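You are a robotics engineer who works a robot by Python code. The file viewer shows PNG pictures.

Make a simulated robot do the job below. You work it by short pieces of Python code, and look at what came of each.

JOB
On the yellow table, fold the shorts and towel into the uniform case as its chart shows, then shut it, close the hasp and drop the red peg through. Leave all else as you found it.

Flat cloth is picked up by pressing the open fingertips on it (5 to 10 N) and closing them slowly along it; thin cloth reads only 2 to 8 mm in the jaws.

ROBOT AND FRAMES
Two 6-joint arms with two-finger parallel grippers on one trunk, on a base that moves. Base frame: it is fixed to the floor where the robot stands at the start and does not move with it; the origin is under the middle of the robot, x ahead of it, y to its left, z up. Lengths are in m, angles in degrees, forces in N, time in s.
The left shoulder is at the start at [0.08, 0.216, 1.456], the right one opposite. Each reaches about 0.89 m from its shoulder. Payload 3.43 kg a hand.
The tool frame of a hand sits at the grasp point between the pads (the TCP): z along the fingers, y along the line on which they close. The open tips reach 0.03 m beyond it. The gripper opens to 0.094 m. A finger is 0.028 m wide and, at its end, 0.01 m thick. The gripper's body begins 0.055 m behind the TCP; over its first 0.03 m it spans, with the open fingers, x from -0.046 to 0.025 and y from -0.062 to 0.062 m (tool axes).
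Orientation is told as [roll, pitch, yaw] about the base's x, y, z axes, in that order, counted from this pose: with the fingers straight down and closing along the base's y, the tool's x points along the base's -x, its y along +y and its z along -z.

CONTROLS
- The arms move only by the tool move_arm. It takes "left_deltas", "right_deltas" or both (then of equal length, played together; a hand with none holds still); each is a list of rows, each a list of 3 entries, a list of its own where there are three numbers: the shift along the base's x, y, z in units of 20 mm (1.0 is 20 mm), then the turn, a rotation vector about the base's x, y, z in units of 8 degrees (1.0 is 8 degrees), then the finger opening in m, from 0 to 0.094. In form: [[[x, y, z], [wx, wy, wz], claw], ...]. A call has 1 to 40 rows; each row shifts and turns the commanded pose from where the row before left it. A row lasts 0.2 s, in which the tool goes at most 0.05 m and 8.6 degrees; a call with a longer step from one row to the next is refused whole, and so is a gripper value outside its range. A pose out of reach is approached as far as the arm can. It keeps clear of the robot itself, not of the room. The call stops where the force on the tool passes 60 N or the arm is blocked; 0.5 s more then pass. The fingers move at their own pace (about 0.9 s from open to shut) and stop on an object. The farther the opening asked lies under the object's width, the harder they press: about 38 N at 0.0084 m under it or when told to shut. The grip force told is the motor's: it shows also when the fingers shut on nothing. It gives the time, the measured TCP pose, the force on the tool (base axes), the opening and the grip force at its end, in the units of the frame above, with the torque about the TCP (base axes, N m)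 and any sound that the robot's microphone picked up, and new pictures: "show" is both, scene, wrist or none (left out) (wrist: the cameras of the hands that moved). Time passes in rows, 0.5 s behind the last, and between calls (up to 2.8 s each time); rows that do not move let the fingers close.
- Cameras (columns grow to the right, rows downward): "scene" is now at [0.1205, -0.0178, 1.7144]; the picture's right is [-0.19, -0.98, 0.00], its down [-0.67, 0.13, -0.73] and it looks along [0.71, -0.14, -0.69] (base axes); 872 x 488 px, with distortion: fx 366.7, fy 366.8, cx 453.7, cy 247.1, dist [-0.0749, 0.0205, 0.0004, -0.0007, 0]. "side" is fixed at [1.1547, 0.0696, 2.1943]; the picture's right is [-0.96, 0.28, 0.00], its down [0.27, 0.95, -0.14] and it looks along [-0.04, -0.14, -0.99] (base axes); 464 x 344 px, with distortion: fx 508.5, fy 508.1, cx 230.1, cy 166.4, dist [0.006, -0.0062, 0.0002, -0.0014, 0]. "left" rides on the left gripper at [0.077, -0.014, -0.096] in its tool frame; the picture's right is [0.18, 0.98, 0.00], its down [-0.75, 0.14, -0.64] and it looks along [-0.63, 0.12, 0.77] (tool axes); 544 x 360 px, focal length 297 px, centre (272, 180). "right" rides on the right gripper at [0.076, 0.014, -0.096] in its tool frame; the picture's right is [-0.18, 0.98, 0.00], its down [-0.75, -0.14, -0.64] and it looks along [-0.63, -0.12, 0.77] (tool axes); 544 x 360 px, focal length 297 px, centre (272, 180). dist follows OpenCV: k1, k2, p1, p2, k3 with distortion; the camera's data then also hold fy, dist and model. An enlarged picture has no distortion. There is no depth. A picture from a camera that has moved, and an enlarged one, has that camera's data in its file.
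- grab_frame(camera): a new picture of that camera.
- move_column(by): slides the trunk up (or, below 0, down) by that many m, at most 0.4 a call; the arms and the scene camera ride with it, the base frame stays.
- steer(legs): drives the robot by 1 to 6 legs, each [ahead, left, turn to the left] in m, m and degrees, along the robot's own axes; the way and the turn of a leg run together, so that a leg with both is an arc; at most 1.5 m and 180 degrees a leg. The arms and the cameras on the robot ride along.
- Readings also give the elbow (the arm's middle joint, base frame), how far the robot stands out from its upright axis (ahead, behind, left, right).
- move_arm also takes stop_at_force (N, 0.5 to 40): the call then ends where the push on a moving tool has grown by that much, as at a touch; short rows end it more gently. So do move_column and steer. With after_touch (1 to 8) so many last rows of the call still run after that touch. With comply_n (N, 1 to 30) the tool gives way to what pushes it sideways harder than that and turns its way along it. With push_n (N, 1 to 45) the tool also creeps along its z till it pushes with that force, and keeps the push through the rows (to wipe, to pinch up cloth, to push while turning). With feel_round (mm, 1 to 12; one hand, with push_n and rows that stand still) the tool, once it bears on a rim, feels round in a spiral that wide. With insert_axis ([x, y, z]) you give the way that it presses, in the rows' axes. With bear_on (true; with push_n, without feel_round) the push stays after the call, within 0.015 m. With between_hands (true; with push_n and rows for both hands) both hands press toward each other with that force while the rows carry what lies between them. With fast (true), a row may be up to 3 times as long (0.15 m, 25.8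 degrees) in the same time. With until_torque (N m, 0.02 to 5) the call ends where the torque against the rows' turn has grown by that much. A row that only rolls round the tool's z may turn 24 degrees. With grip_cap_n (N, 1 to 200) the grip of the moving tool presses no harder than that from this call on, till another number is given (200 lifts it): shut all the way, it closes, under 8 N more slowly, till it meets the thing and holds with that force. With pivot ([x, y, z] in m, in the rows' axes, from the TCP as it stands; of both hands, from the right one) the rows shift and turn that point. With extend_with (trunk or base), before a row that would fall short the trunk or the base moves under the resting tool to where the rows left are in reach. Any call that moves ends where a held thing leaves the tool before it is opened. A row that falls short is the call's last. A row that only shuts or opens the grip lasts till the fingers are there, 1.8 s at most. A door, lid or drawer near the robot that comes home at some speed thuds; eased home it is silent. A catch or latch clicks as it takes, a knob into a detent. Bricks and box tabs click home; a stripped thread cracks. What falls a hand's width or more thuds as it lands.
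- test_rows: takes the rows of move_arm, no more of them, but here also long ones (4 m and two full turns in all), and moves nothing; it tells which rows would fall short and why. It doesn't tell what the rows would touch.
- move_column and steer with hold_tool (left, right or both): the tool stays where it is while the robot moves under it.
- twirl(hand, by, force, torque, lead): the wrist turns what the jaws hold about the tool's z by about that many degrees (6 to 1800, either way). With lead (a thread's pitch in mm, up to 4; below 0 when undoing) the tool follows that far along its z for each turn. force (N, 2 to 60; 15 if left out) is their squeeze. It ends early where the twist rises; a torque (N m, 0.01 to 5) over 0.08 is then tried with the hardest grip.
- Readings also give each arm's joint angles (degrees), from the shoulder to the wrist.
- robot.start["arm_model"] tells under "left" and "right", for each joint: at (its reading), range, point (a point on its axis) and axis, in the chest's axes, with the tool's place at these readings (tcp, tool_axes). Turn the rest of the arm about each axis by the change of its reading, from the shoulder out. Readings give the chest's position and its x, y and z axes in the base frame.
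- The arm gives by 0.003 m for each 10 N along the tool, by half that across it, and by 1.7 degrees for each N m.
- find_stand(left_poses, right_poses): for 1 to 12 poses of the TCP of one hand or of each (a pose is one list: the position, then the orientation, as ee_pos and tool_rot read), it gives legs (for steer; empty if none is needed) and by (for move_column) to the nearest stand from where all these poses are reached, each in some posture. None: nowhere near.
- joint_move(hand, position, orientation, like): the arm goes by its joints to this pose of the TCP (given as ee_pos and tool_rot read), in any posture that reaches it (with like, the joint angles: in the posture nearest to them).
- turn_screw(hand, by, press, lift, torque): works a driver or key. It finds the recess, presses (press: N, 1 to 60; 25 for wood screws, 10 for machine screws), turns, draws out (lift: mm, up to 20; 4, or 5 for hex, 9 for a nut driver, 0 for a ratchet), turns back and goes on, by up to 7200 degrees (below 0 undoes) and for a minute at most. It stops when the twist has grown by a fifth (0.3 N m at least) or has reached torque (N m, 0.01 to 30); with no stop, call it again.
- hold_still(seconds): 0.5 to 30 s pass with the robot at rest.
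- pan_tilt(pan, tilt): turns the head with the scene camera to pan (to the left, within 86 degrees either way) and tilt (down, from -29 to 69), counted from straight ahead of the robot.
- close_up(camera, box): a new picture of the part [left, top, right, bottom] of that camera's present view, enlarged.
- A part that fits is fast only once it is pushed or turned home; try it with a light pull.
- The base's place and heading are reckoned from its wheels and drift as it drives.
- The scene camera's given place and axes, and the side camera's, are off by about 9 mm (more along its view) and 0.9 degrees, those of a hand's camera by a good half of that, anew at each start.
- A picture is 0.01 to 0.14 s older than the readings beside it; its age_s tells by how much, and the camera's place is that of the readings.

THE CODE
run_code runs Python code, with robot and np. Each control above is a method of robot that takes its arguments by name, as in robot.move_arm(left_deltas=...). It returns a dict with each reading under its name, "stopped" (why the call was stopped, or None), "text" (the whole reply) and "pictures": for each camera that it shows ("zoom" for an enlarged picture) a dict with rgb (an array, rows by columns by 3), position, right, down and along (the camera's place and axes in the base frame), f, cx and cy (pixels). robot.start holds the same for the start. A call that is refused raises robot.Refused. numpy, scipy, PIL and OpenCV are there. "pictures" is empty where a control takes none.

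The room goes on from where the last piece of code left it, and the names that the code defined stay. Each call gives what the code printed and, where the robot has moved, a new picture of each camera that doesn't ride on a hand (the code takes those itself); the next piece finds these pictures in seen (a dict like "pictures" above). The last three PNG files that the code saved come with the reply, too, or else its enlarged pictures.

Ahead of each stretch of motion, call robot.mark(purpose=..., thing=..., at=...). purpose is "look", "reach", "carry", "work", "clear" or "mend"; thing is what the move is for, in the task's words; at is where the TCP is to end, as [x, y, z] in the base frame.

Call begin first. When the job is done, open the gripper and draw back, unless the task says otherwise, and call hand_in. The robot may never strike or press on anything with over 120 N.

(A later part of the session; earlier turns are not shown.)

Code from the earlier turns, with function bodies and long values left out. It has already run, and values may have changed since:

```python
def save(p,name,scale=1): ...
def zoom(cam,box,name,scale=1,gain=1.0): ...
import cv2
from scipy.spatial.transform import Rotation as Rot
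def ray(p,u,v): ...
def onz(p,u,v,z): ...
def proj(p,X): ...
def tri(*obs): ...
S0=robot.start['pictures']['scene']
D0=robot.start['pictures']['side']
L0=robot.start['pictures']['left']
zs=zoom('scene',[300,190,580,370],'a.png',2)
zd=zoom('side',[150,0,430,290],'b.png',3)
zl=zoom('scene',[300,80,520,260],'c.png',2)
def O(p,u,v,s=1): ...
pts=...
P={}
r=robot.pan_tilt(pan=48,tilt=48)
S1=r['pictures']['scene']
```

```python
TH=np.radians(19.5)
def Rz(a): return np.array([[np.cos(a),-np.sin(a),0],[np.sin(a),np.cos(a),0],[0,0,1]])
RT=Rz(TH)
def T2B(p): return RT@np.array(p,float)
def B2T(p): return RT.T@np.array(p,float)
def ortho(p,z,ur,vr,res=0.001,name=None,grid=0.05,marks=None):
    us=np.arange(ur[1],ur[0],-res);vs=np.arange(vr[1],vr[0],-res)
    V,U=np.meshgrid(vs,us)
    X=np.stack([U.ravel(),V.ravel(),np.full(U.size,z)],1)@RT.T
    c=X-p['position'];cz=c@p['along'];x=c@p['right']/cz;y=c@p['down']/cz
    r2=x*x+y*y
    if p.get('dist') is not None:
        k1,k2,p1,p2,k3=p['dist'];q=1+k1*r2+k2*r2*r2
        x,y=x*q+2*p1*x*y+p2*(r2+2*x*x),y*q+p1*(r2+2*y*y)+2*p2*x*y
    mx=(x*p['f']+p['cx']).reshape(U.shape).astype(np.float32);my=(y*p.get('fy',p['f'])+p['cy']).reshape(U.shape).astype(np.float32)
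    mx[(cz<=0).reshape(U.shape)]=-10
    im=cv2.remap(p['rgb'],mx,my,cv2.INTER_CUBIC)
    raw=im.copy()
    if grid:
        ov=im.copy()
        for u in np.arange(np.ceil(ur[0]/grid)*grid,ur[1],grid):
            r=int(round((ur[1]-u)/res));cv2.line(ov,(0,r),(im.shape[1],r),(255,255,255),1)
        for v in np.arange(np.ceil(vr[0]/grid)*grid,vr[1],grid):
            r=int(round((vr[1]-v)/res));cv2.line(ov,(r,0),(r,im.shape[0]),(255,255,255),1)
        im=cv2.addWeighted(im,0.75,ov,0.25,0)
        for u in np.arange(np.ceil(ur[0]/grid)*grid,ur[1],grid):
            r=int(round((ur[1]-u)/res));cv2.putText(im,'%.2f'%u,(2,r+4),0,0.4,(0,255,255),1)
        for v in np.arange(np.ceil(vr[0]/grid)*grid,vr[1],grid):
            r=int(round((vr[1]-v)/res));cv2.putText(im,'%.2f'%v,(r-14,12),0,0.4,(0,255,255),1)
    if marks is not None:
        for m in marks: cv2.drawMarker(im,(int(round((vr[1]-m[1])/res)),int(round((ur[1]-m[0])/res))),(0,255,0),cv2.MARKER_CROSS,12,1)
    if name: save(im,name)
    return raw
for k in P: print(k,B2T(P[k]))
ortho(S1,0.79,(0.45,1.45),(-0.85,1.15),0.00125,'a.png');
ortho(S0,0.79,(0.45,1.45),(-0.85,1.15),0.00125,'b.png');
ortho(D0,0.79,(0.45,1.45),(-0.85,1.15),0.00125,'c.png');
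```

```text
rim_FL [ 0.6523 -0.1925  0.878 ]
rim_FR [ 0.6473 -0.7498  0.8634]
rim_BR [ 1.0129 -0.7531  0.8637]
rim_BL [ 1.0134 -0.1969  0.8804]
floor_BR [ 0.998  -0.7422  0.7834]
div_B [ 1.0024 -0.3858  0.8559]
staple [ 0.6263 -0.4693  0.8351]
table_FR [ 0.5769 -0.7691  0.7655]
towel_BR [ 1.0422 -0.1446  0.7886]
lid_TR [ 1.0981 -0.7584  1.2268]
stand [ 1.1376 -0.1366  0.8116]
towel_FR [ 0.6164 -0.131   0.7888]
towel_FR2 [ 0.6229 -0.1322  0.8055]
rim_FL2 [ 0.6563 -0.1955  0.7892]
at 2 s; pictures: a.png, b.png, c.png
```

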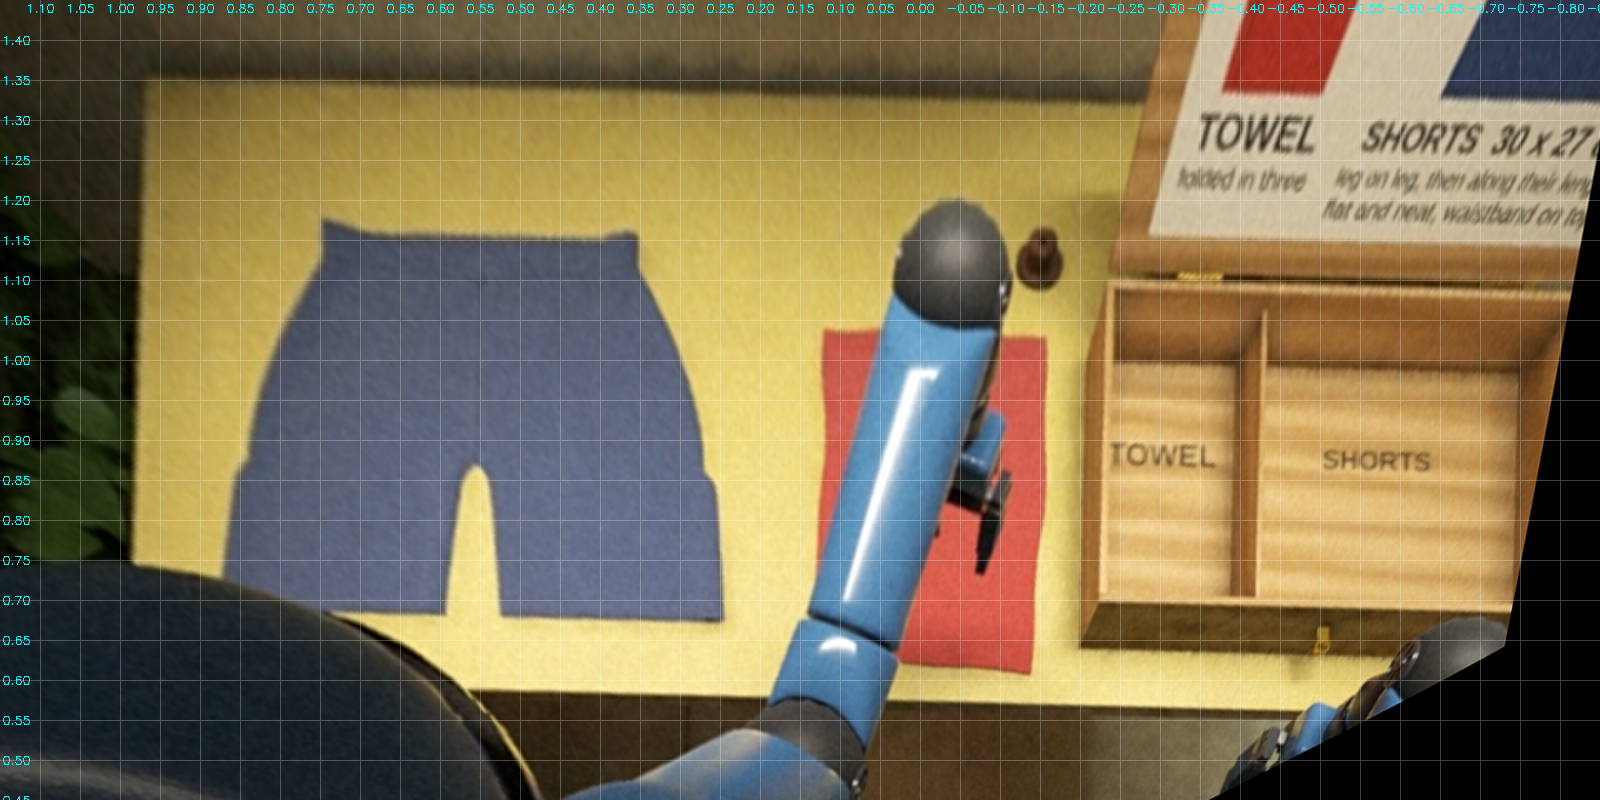

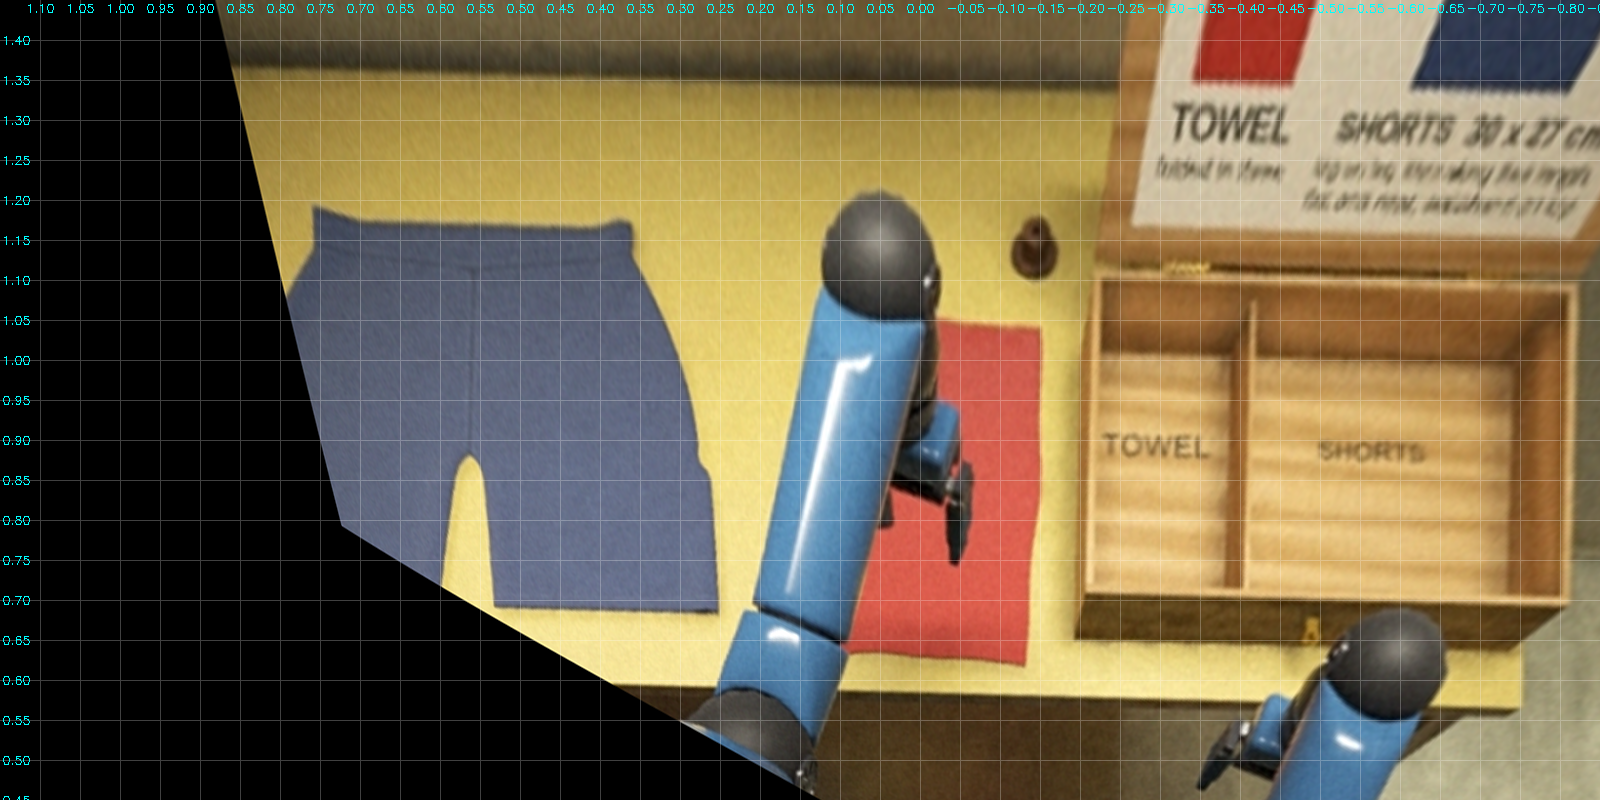

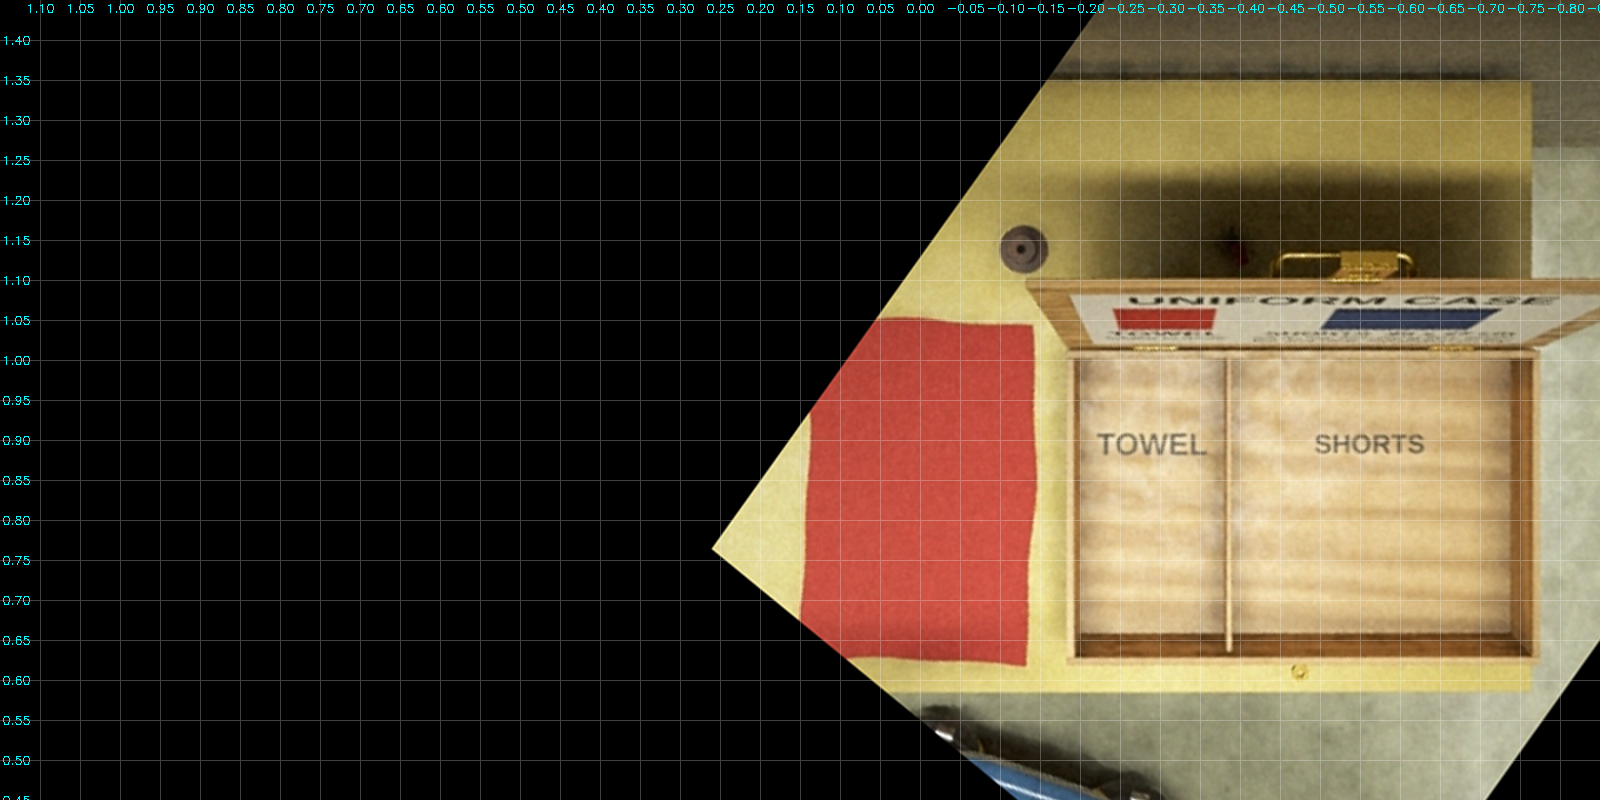

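```python
zb=zoom('side',[350,0,464,250],'a.png',2.5,1.3)
# chart rectified
src=np.float32([[464,391],[1232,207],[1260,647],[599,868]])/2
lidsrc=np.float32([[383,347],[1274,147],[1301,668],[560,925]])/2
H=cv2.getPerspectiveTransform(lidsrc,np.float32([[0,0],[1112,0],[1112,730],[0,730]]))
save(cv2.warpPerspective(zl['rgb'],H,(1112,730),flags=cv2.INTER_CUBIC),'b.png')
for uv in [(407,100),(425,150),(437,130),(440,100),(455,175),(448,205)]:
    print(uv,[onz(D0,*uv,z)[:2] for z in (0.1,0.3)])
zz=zoom('scene',[320,150,530,320],'c.png',2)
```

```text
(407, 100) [array([ 0.2695, -0.2897]), array([ 0.3541, -0.2554])]
(425, 150) [array([ 0.2672, -0.0646]), array([ 0.3519, -0.0518])]
(437, 130) [array([ 0.1904, -0.1315]), array([ 0.2825, -0.1123])]
(440, 100) [array([ 0.1348, -0.2509]), array([ 0.2322, -0.2203])]
(455, 175) [array([0.1821, 0.0696]), array([0.275 , 0.0696])]
(448, 205) [array([0.252 , 0.1792]), array([0.3382, 0.1687])]
at 2 s; pictures: a.png, b.png, c.png
```

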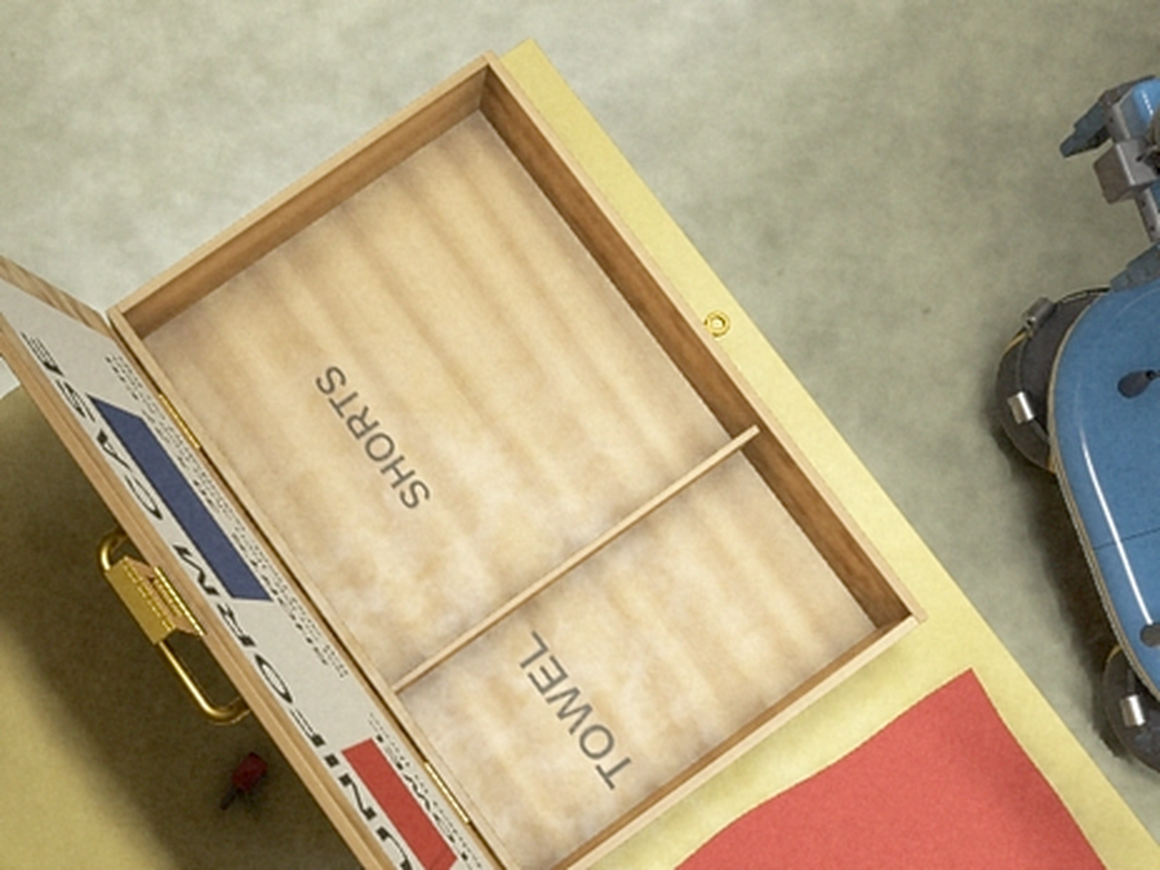

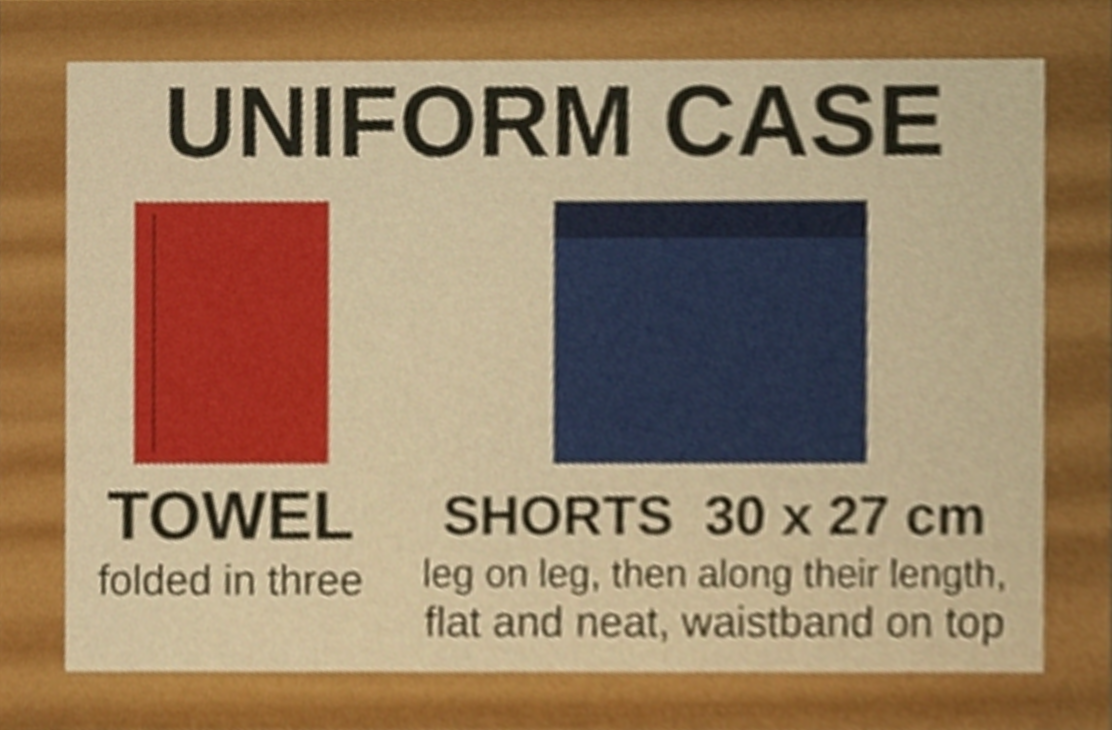

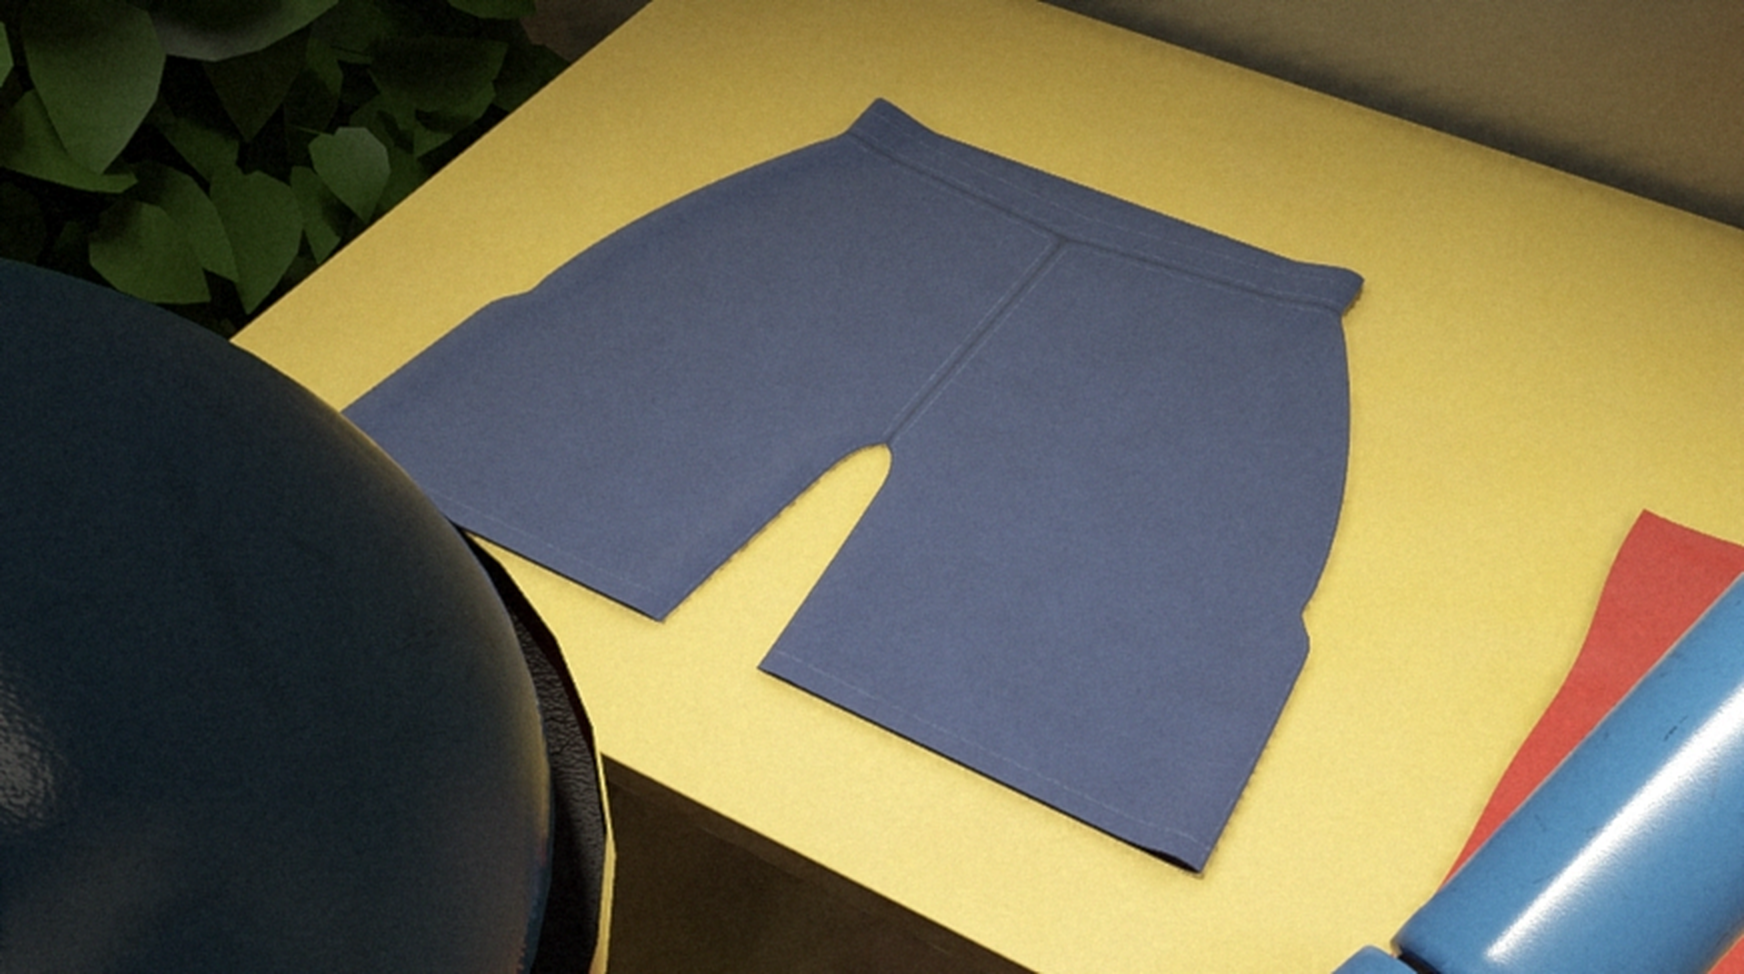

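```python
from scipy.optimize import least_squares
AM=robot.start['arm_model']
R_DOWN=np.diag([-1.,1,-1])
def rpy2R(rpy): return Rot.from_euler('xyz',rpy,degrees=True).as_matrix()@R_DOWN
def R2rpy(R): return Rot.from_matrix(R@R_DOWN.T).as_euler('xyz',degrees=True)
JI=[0,1,3,4,5,6]
def rodr(a,t):
    K=np.array([[0,-a[2],a[1]],[a[2],0,-a[0]],[-a[1],a[0],0]]);return np.eye(3)+np.sin(t)*K+(1-np.cos(t))*K@K
ARM={h:dict(at=np.array(AM[h]['at'])[JI],ax=np.array([np.array(AM[h]['axis'][i])/np.linalg.norm(AM[h]['axis'][i]) for i in JI]),pt=np.array(AM[h]['point'])[JI],rg=np.array(AM[h]['range'])[JI],tcp=np.array(AM[h]['tcp']),R=np.array(AM[h]['tool_axes']).T) for h in ('left','right')}
def fk(h,q,jac=False):
    A=ARM[h];R=np.eye(3);t=np.zeros(3);pts=[];axs=[]
    for i in range(6):
        pts.append(R@A['pt'][i]+t);axs.append(R@A['ax'][i])
        Ri=rodr(A['ax'][i],np.radians(q[i]-A['at'][i]))
        t=t+R@(A['pt'][i]-Ri@A['pt'][i]);R=R@Ri
    p=R@A['tcp']+t
    if jac:
        J=np.array([np.r_[np.cross(a,p-c),a*0.3] for a,c in zip(axs,pts)]).T
        return p,R@A['R'],np.array(pts),J
    return p,R@A['R'],np.array(pts)
def ik(h,p,R,q0=None,it=40):
    A=ARM[h];q=np.array(A['at'] if q0 is None else q0,float)
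    for k in range(it):
        pp,RR,pts,J=fk(h,q,True)
        e=np.r_[p-pp,0.3*Rot.from_matrix(R@RR.T).as_rotvec()]
        if np.linalg.norm(e)<2e-4: break
        dq=np.degrees(np.linalg.solve(J.T@J+1e-4*np.eye(6),J.T@e))
        m=np.abs(dq).max()
        if m>25:dq*=25/m
        q=np.clip(q+dq,A['rg'][:,0],A['rg'][:,1])
    return q,float(np.linalg.norm(e)),pts
def segd(a,b,c,d):
    s=np.linspace(0,1,15)[:,None]
    A_=a+s*(b-a);B_=c+s*(d-c)
    return np.linalg.norm(A_[:,None]-B_[None],axis=2).min()
def toolR(yaw,lean_u=0,lean_v=0):
    # table frame. lean_u: wrist displaced toward +u ; lean_v: wrist toward +v
    return rodr(np.array([0,1.,0]),np.radians(lean_u))@rodr(np.array([1.,0,0]),np.radians(-lean_v))@Rz(np.radians(yaw))@R_DOWN
def solveT(stand,poses,q0=None):
    # stand=(u,v,heading rel. table,chest z) ; poses={hand:(p,R)} in table frame
    C=np.array([stand[0],stand[1],stand[3]]);Rc=Rz(np.radians(stand[2]));out={}
    for h,(p,R) in poses.items():
        q,e,pts=ik(h,Rc.T@(np.array(p)-C),Rc.T@R,None if q0 is None else q0[h])
        W=pts@Rc.T+C
        mg=np.minimum(q-ARM[h]['rg'][:,0],ARM[h]['rg'][:,1]-q)
        out[h]=dict(q=q,e=e,sh=W[1],el=W[2],fa=W[3],wr=W[4],tcp=np.array(p),mg=mg.min())
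    if len(out)==2:
        l,r=out['left'],out['right']
        L=lambda a:[(a['sh'],a['el']),(a['fa'],a['wr']),(a['el'],a['fa']),(a['wr'],a['tcp'])]
        out['d']=min(segd(*a,*b) for a in L(l) for b in L(r))
    return out
def show(o):
    for h in ('left','right'):
        if h in o: a=o[h];print('  ',h,'e%.4f'%a['e'],np.round(a['q']),'mg %.0f'%a['mg'],'el',a['el'].round(2),'wr',a['wr'].round(2))
    if 'd' in o: print('   dist %.3f'%o['d'])
print(fk('left',ARM['left']['at'])[0], np.linalg.norm(ARM['left']['pt'][2]-ARM['left']['pt'][1]), np.linalg.norm(ARM['left']['pt'][4]-ARM['left']['pt'][2]))
print('max wrist reach',np.linalg.norm(fk('left',[0,90,2,0,0,0])[2][4]-ARM['left']['pt'][1]), max(np.linalg.norm(fk('left',[0,90,a,0,0,0])[2][4]-ARM['left']['pt'][1]) for a in range(2,40)))
import itertools,time
ZT=0.79
def tip(p,R): return np.array(p)-0.03*R[:,2]
def search(poses,us,vs,hs,zs_,n=6):
    res=[]
    for st in itertools.product(us,vs,hs,zs_):
        C=np.array([st[0],st[1],st[3]]);Rc=Rz(np.radians(st[2]));ok=True
        for h,(p,R) in poses.items():
            w=Rc.T@(p-0.205*R[:,2]-C)-ARM[h]['pt'][1]
            if np.linalg.norm(w)>0.67: ok=False
        if not ok: continue
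        o=solveT(st,poses)
        if max(o[h]['e'] for h in poses)>0.001: continue
        sc=min(min(o[h]['mg'] for h in poses)/20,(o.get('d',1)-0.12)/0.08,(min(o[h]['el'][2] for h in poses)-0.88)/0.08)
        res.append((sc,st,o))
    res.sort(key=lambda x:-x[0]);print(len(res))
    for sc,st,o in res[:n]: print(round(sc,2),np.round(st,2));show(o)
    return res
t0=time.time()
Rs=toolR(90,0,-20);Re=toolR(90,0,45)
print('R->L start');_=search({'right':(tip([1.11,0.37,ZT],Rs),Rs),'left':(tip([0.73,0.27,ZT],Rs),Rs)},[0.30,0.35],np.arange(-0.1,0.5,0.1),[0,20,40,60],[1.15,1.25,1.35],3)
print('R->L end');_=search({'right':(tip([1.11,0.73,ZT+.02],Re),Re),'left':(tip([0.73,0.84,ZT+.02],Re),Re)},[0.30,0.35],np.arange(0.4,1.0,0.1),[0,20,40,60],[1.15,1.25,1.35],3)
print(time.time()-t0)
```

```text
[ 0.6006  0.2131 -0.4238] 0.3642993686516627 0.31964300399038925
max wrist reach 0.6810918663390694 0.6839361621717762
R->L start
12
0.05 [ 0.35  0.3  40.    1.35]
   left e0.0000 [-76.  38.  45. -16. -95. 126.] mg 20 el [0.48 0.37 1.09] wr [0.73 0.19 1.01]
   right e0.0000 [ 30.  40.  41.  20. -78. -83.] mg 37 el [0.81 0.23 1.1 ] wr [1.11 0.29 1.01]
   dist 0.124
-0.25 [ 0.35  0.2  60.    1.35]
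   left e0.0000 [-80.  37.  47. -19. -90. 111.] mg 25 el [0.44 0.29 1.08] wr [0.73 0.19 1.01]
   right e0.0000 [ 46.  34.  51.  20. -81. -79.] mg 34 el [0.8  0.22 1.07] wr [1.11 0.29 1.01]
   dist 0.100
-0.44 [ 0.35  0.4  20.    1.25]
   left e0.0000 [ -69.   40.   59.  -14. -114.  135.] mg 1 el [0.52 0.43 1.  ] wr [0.73 0.19 1.01]
   right e0.0000 [ 14.  49.  43.  20. -90. -84.] mg 25 el [0.79 0.26 1.04] wr [1.11 0.29 1.01]
   dist 0.084
R->L end
17
1.23 [ 0.35  0.8  60.    1.35]
   left e0.0001 [-57.  31.  51.  45. -86.  82.] mg 29 el [0.42 0.99 1.06] wr [0.73 1.01 0.98]
   right e0.0001 [ 46.  37.  39. -43. -90. -71.] mg 25 el [0.82 0.82 1.08] wr [1.11 0.9  0.98]
   dist 0.221
0.68 [ 0.3   0.8  60.    1.25]
   left e0.0001 [-57.  39.  54.  45. -95.  90.] mg 20 el [0.41 0.99 0.99] wr [0.73 1.01 0.98]
   right e0.0001 [ 47.  45.  44. -44. -98. -80.] mg 17 el [0.8  0.82 1.02] wr [1.11 0.9  0.98]
   dist 0.174
0.65 [ 0.35  0.9  60.    1.35]
   left e0.0000 [-68.  32.  49.  46. -78.  89.] mg 37 el [0.42 1.05 1.06] wr [0.73 1.01 0.98]
   right e0.0000 [ 56.  33.  47. -45. -86. -81.] mg 29 el [0.8  0.88 1.07] wr [1.11 0.9  0.98]
   dist 0.172
0.872288703918457
at 2 s; pictures: none, as the robot has not moved
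```

```python
def onu(p,u,v,U):
    o,d=ray(p,u,v);o=B2T(o);d=B2T(d);return o+d*(U-o[0])/d[0]
for uv in [(680,20),(700,150),(720,250),(735,310)]:
    print(onu(S1,uv[0]/2,uv[1]/2,1.37))
z=zoom('scene',[200,0,480,250],'a.png',1.5,1.8)
z=zoom('scene',[370,280,620,488],'b.png',1.5,1.8)
Rs=toolR(90,0,-15);Re=toolR(90,0,45)
print('R->L start');_=search({'right':(tip([1.11,0.37,ZT],Rs),Rs),'left':(tip([0.72,0.27,ZT],Rs),Rs)},[0.31,0.34,0.37],np.arange(0.0,0.5,0.05),[20,30,40,50,60],[1.25,1.3,1.35,1.4],6)
print('R->L end');_=search({'right':(tip([1.11,0.73,ZT+.02],Re),Re),'left':(tip([0.72,0.84,ZT+.02],Re),Re)},[0.31,0.34,0.37],np.arange(0.6,0.9,0.05),[20,30,40,50,60],[1.25,1.3,1.35,1.4],6)
```

```text
[1.37   1.2458 1.2778]
[1.37   1.261  1.0054]
[1.37   1.2605 0.7489]
[1.37   1.2497 0.5714]
R->L start
128
0.38 [ 0.37  0.25 50.    1.4 ]
   left e0.0002 [-77.  30.  50. -13. -88. 119.] mg 27 el [0.45 0.35 1.11] wr [0.72 0.21 1.02]
   right e0.0000 [ 35.  36.  41.  15. -73. -79.] mg 39 el [0.82 0.23 1.13] wr [1.11 0.31 1.02]
   dist 0.150
0.29 [ 0.37  0.   60.    1.25]
   left e0.0000 [ -56.   25.   86.  -16. -109.   81.] mg 6 el [0.41 0.19 0.94] wr [0.72 0.21 1.02]
   right e0.0000 [ 26.  50.  41.  12. -83. -56.] mg 32 el [0.85 0.13 1.05] wr [1.11 0.31 1.02]
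   dist 0.148
0.29 [ 0.37  0.2  60.    1.4 ]
   left e0.0001 [-79.  31.  49. -14. -85. 111.] mg 28 el [0.43 0.31 1.11] wr [0.72 0.21 1.02]
   right e0.0000 [ 44.  34.  45.  15. -74. -78.] mg 41 el [0.82 0.23 1.12] wr [1.11 0.31 1.02]
   dist 0.143
0.28 [ 0.37  0.3  50.    1.4 ]
   left e0.0001 [-82.  38.  37. -13. -83. 125.] mg 25 el [0.47 0.37 1.14] wr [0.72 0.21 1.02]
   right e0.0000 [ 41.  33.  46.  15. -77. -84.] mg 38 el [0.81 0.26 1.11] wr [1.11 0.31 1.02]
   dist 0.142
0.26 [ 0.37  0.15 50.    1.35]
   left e0.0001 [-67.  21.  74. -15. -99. 105.] mg 16 el [0.41 0.3  1.03] wr [0.72 0.21 1.02]
   right e0.0001 [ 26.  41.  40.  14. -75. -69.] mg 38 el [0.83 0.18 1.1 ] wr [1.11 0.31 1.02]
   dist 0.141
0.25 [ 0.37  0.1  60.    1.35]
   left e0.0000 [-68.  24.  69. -15. -95.  97.] mg 20 el [0.4  0.25 1.03] wr [0.72 0.21 1.02]
   right e0.0002 [ 34.  40.  43.  14. -76. -67.] mg 39 el [0.83 0.17 1.1 ] wr [1.11 0.31 1.02]
   dist 0.140
R->L end
72
1.24 [ 0.37  0.9  40.    1.35]
   left e0.0001 [-54.  14.  77.  44. -81. 101.] mg 34 el [0.41 1.09 1.01] wr [0.72 1.01 0.98]
   right e0.0000 [ 28.  38.  39. -44. -88. -72.] mg 27 el [0.82 0.84 1.09] wr [1.11 0.9  0.98]
   dist 0.219
1.19 [ 0.37  0.9  60.    1.4 ]
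   left e0.0000 [-68.  29.  45.  47. -73.  84.] mg 39 el [0.43 1.05 1.1 ] wr [0.72 1.01 0.98]
   right e0.0000 [ 56.  33.  38. -46. -79. -74.] mg 36 el [0.82 0.88 1.11] wr [1.11 0.9  0.98]
   dist 0.215
1.16 [ 0.37  0.85 50.    1.35]
   left e0.0000 [-55.  18.  71.  45. -86.  93.] mg 29 el [0.4  1.04 1.02] wr [0.72 1.01 0.98]
   right e0.0000 [ 37.  34.  46. -44. -92. -73.] mg 23 el [0.81 0.83 1.07] wr [1.11 0.9  0.98]
   dist 0.214
1.11 [ 0.34  0.85 60.    1.35]
   left e0.0000 [-62.  31.  51.  45. -83.  86.] mg 32 el [0.41 1.02 1.06] wr [0.72 1.01 0.98]
   right e0.0000 [ 51.  37.  39. -44. -87. -74.] mg 28 el [0.81 0.85 1.08] wr [1.11 0.9  0.98]
   dist 0.209
1.11 [ 0.37  0.8  50.    1.35]
   left e0.0000 [-49.  18.  71.  45. -90.  89.] mg 25 el [0.4  1.   1.02] wr [0.72 1.01 0.98]
   right e0.0000 [ 32.  38.  39. -42. -93. -67.] mg 22 el [0.83 0.8  1.09] wr [1.11 0.9  0.98]
   dist 0.242
1.06 [ 0.37  0.8  60.    1.35]
   left e0.0000 [-57.  24.  62.  45. -90.  85.] mg 25 el [0.41 0.99 1.04] wr [0.72 1.01 0.98]
   right e0.0000 [ 45.  32.  49. -43. -94. -73.] mg 21 el [0.81 0.82 1.06] wr [1.11 0.9  0.98]
   dist 0.214
at 2 s; pictures: a.png, b.png
```

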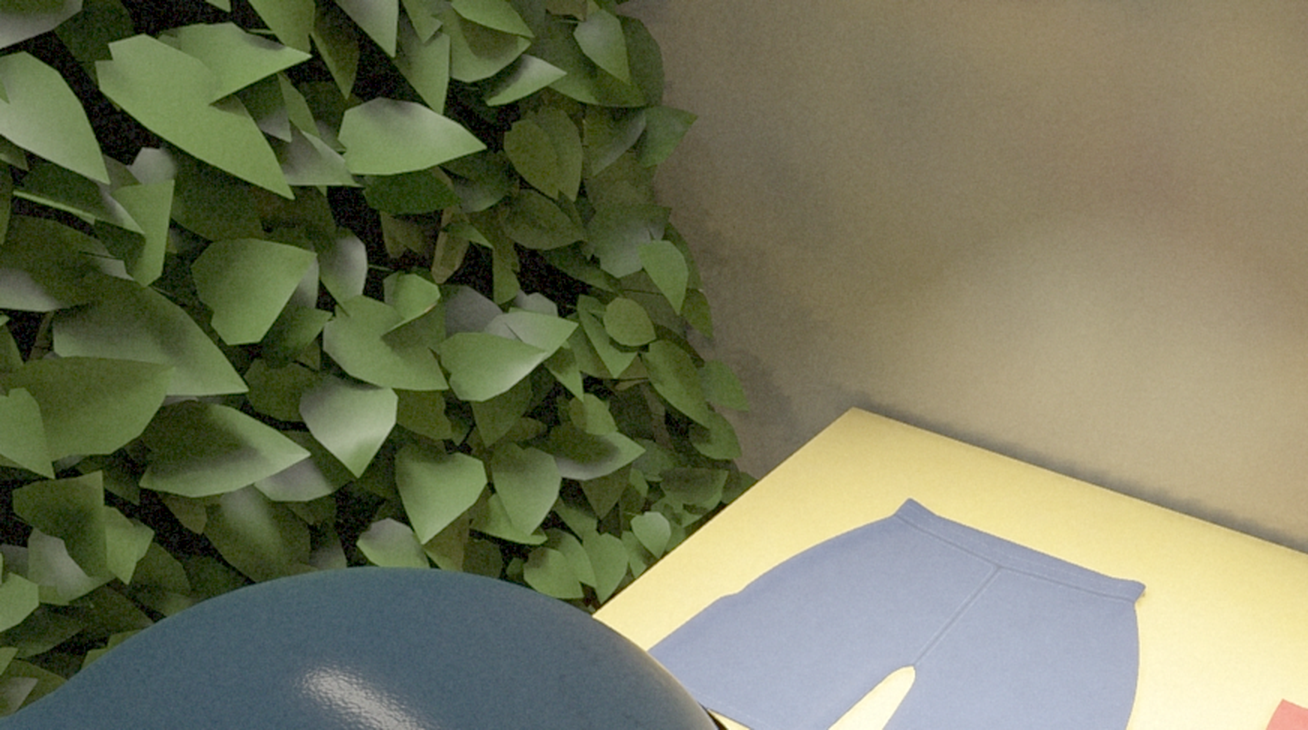

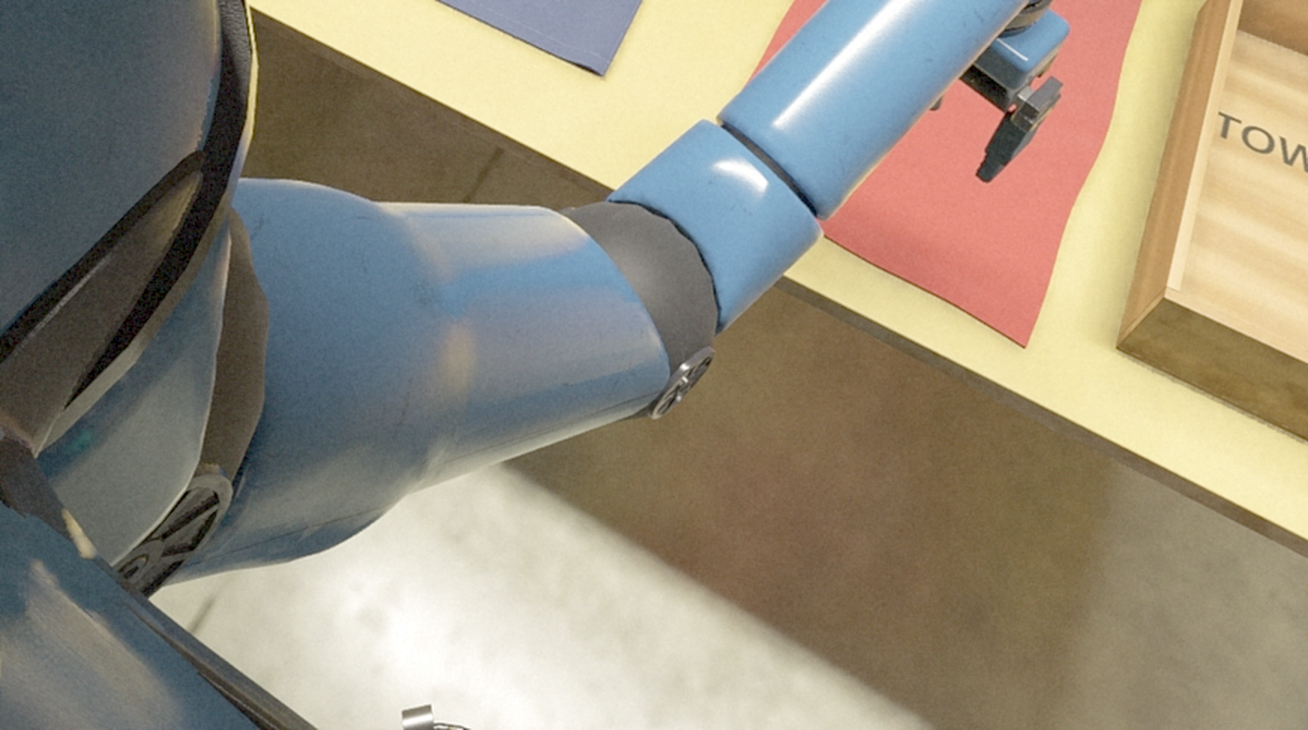

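```python
robot.mark(purpose='look',thing='table edge and shorts',at=[0.6,0.21,1.03])
r=robot.pan_tilt(pan=-10,tilt=66)
S2=r['pictures']['scene']
print({a:(b if a!='rgb' else b.shape) for a,b in S2.items()})
save((255*(S2['rgb']/255.)**0.7).astype(np.uint8),'a.png',2)
```

```text
{'position': array([ 0.094 , -0.0112,  1.6831]), 'right': array([-0.1746, -0.9846,  0.0001]), 'down': array([-0.8997,  0.1595, -0.4063]), 'along': array([ 0.4   , -0.071 , -0.9137]), 'f': 366.7, 'cx': 453.7, 'cy': 247.1, 'fy': 366.8, 'dist': array([-0.0749,  0.0205,  0.0004, -0.0007,  0.    ]), 'model': 'radial', 'age_s': 0.085, 'rgb': (488, 872, 3)}
at 3 s; pictures: scene, side, a.png
```

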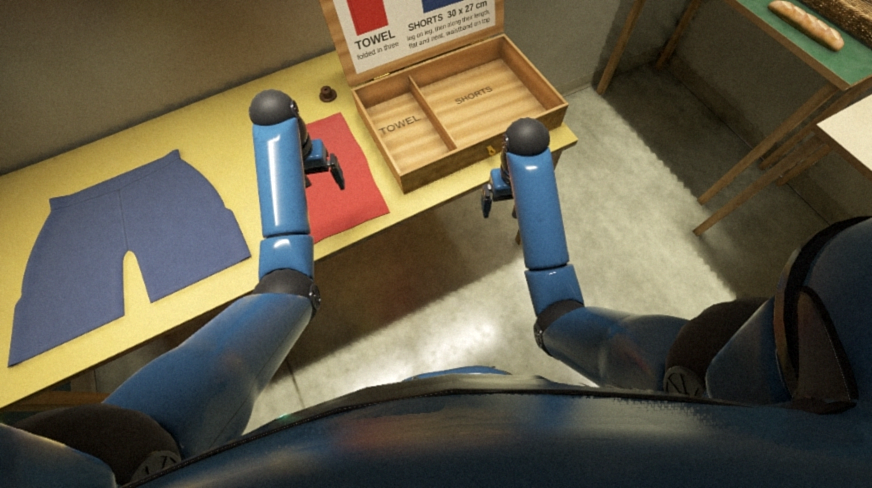

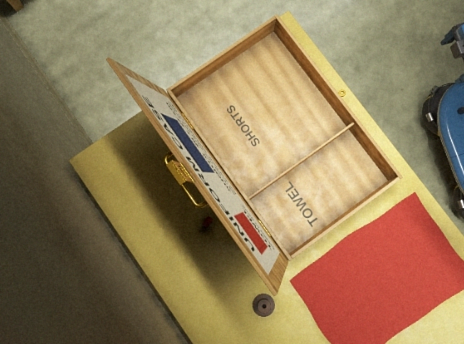

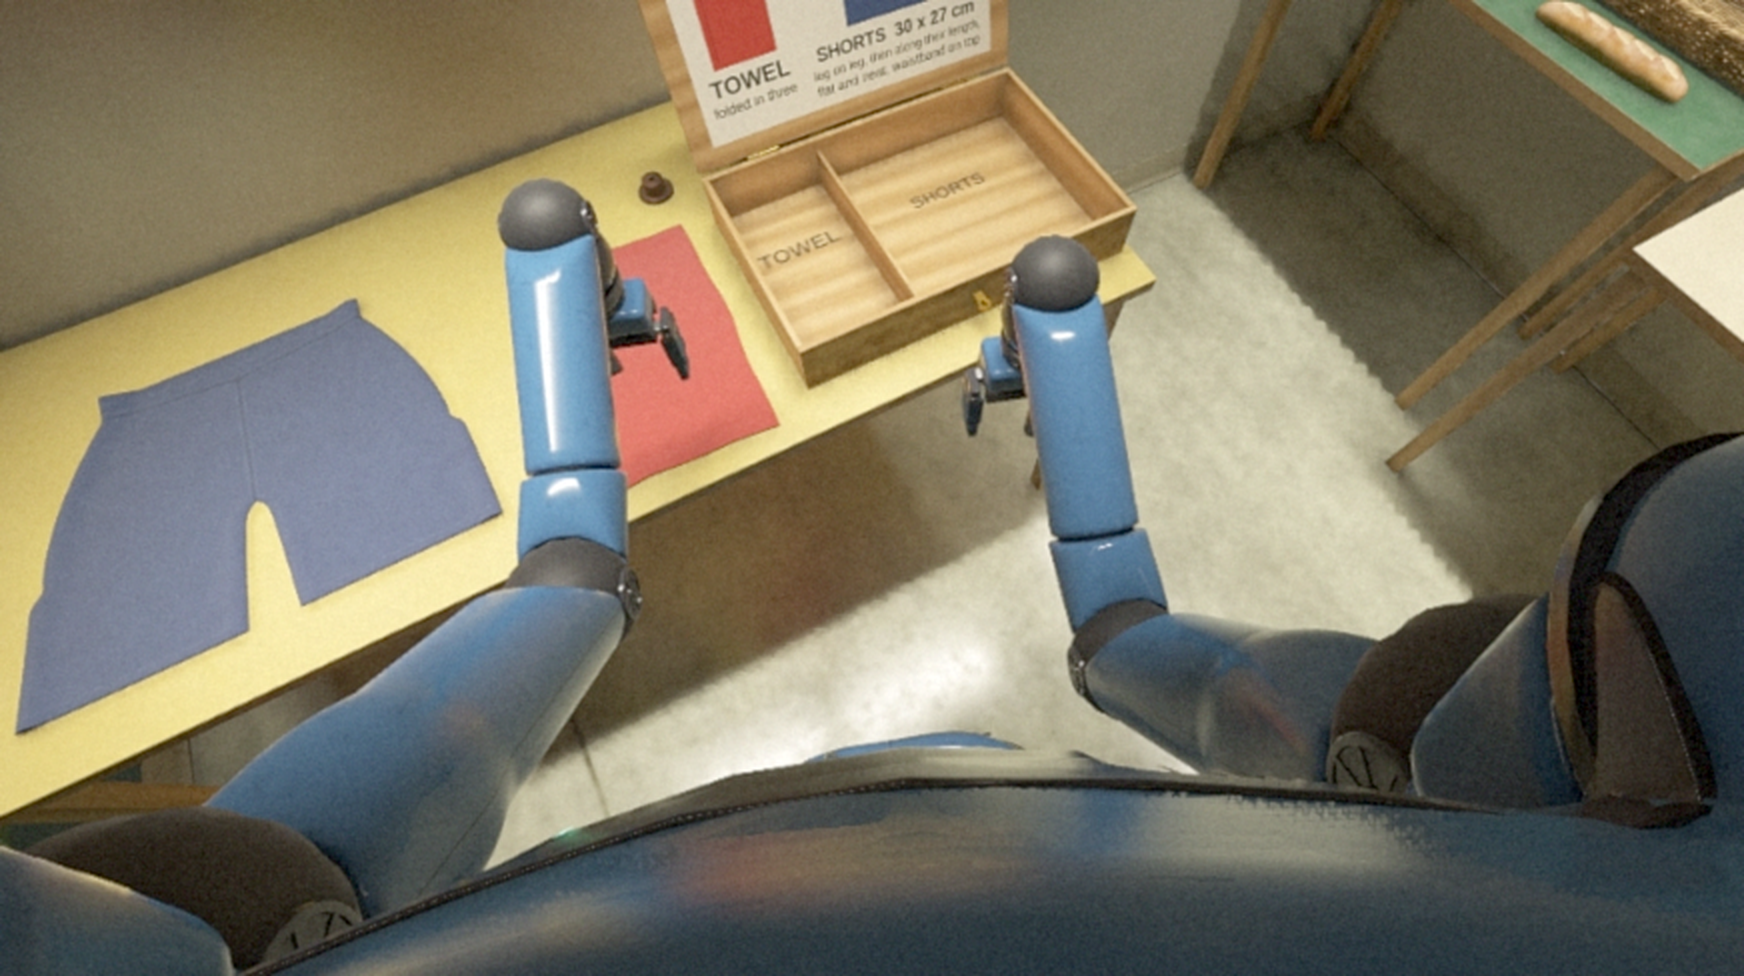

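```python
z2a=zoom('scene',[0,130,280,380],'a.png',2)
z2b=zoom('scene',[290,20,590,240],'b.png',2)
zL=zoom('left',[0,0,544,360],'c.png',2.5)
```

```text
at 3 s; pictures: a.png, b.png, c.png
```

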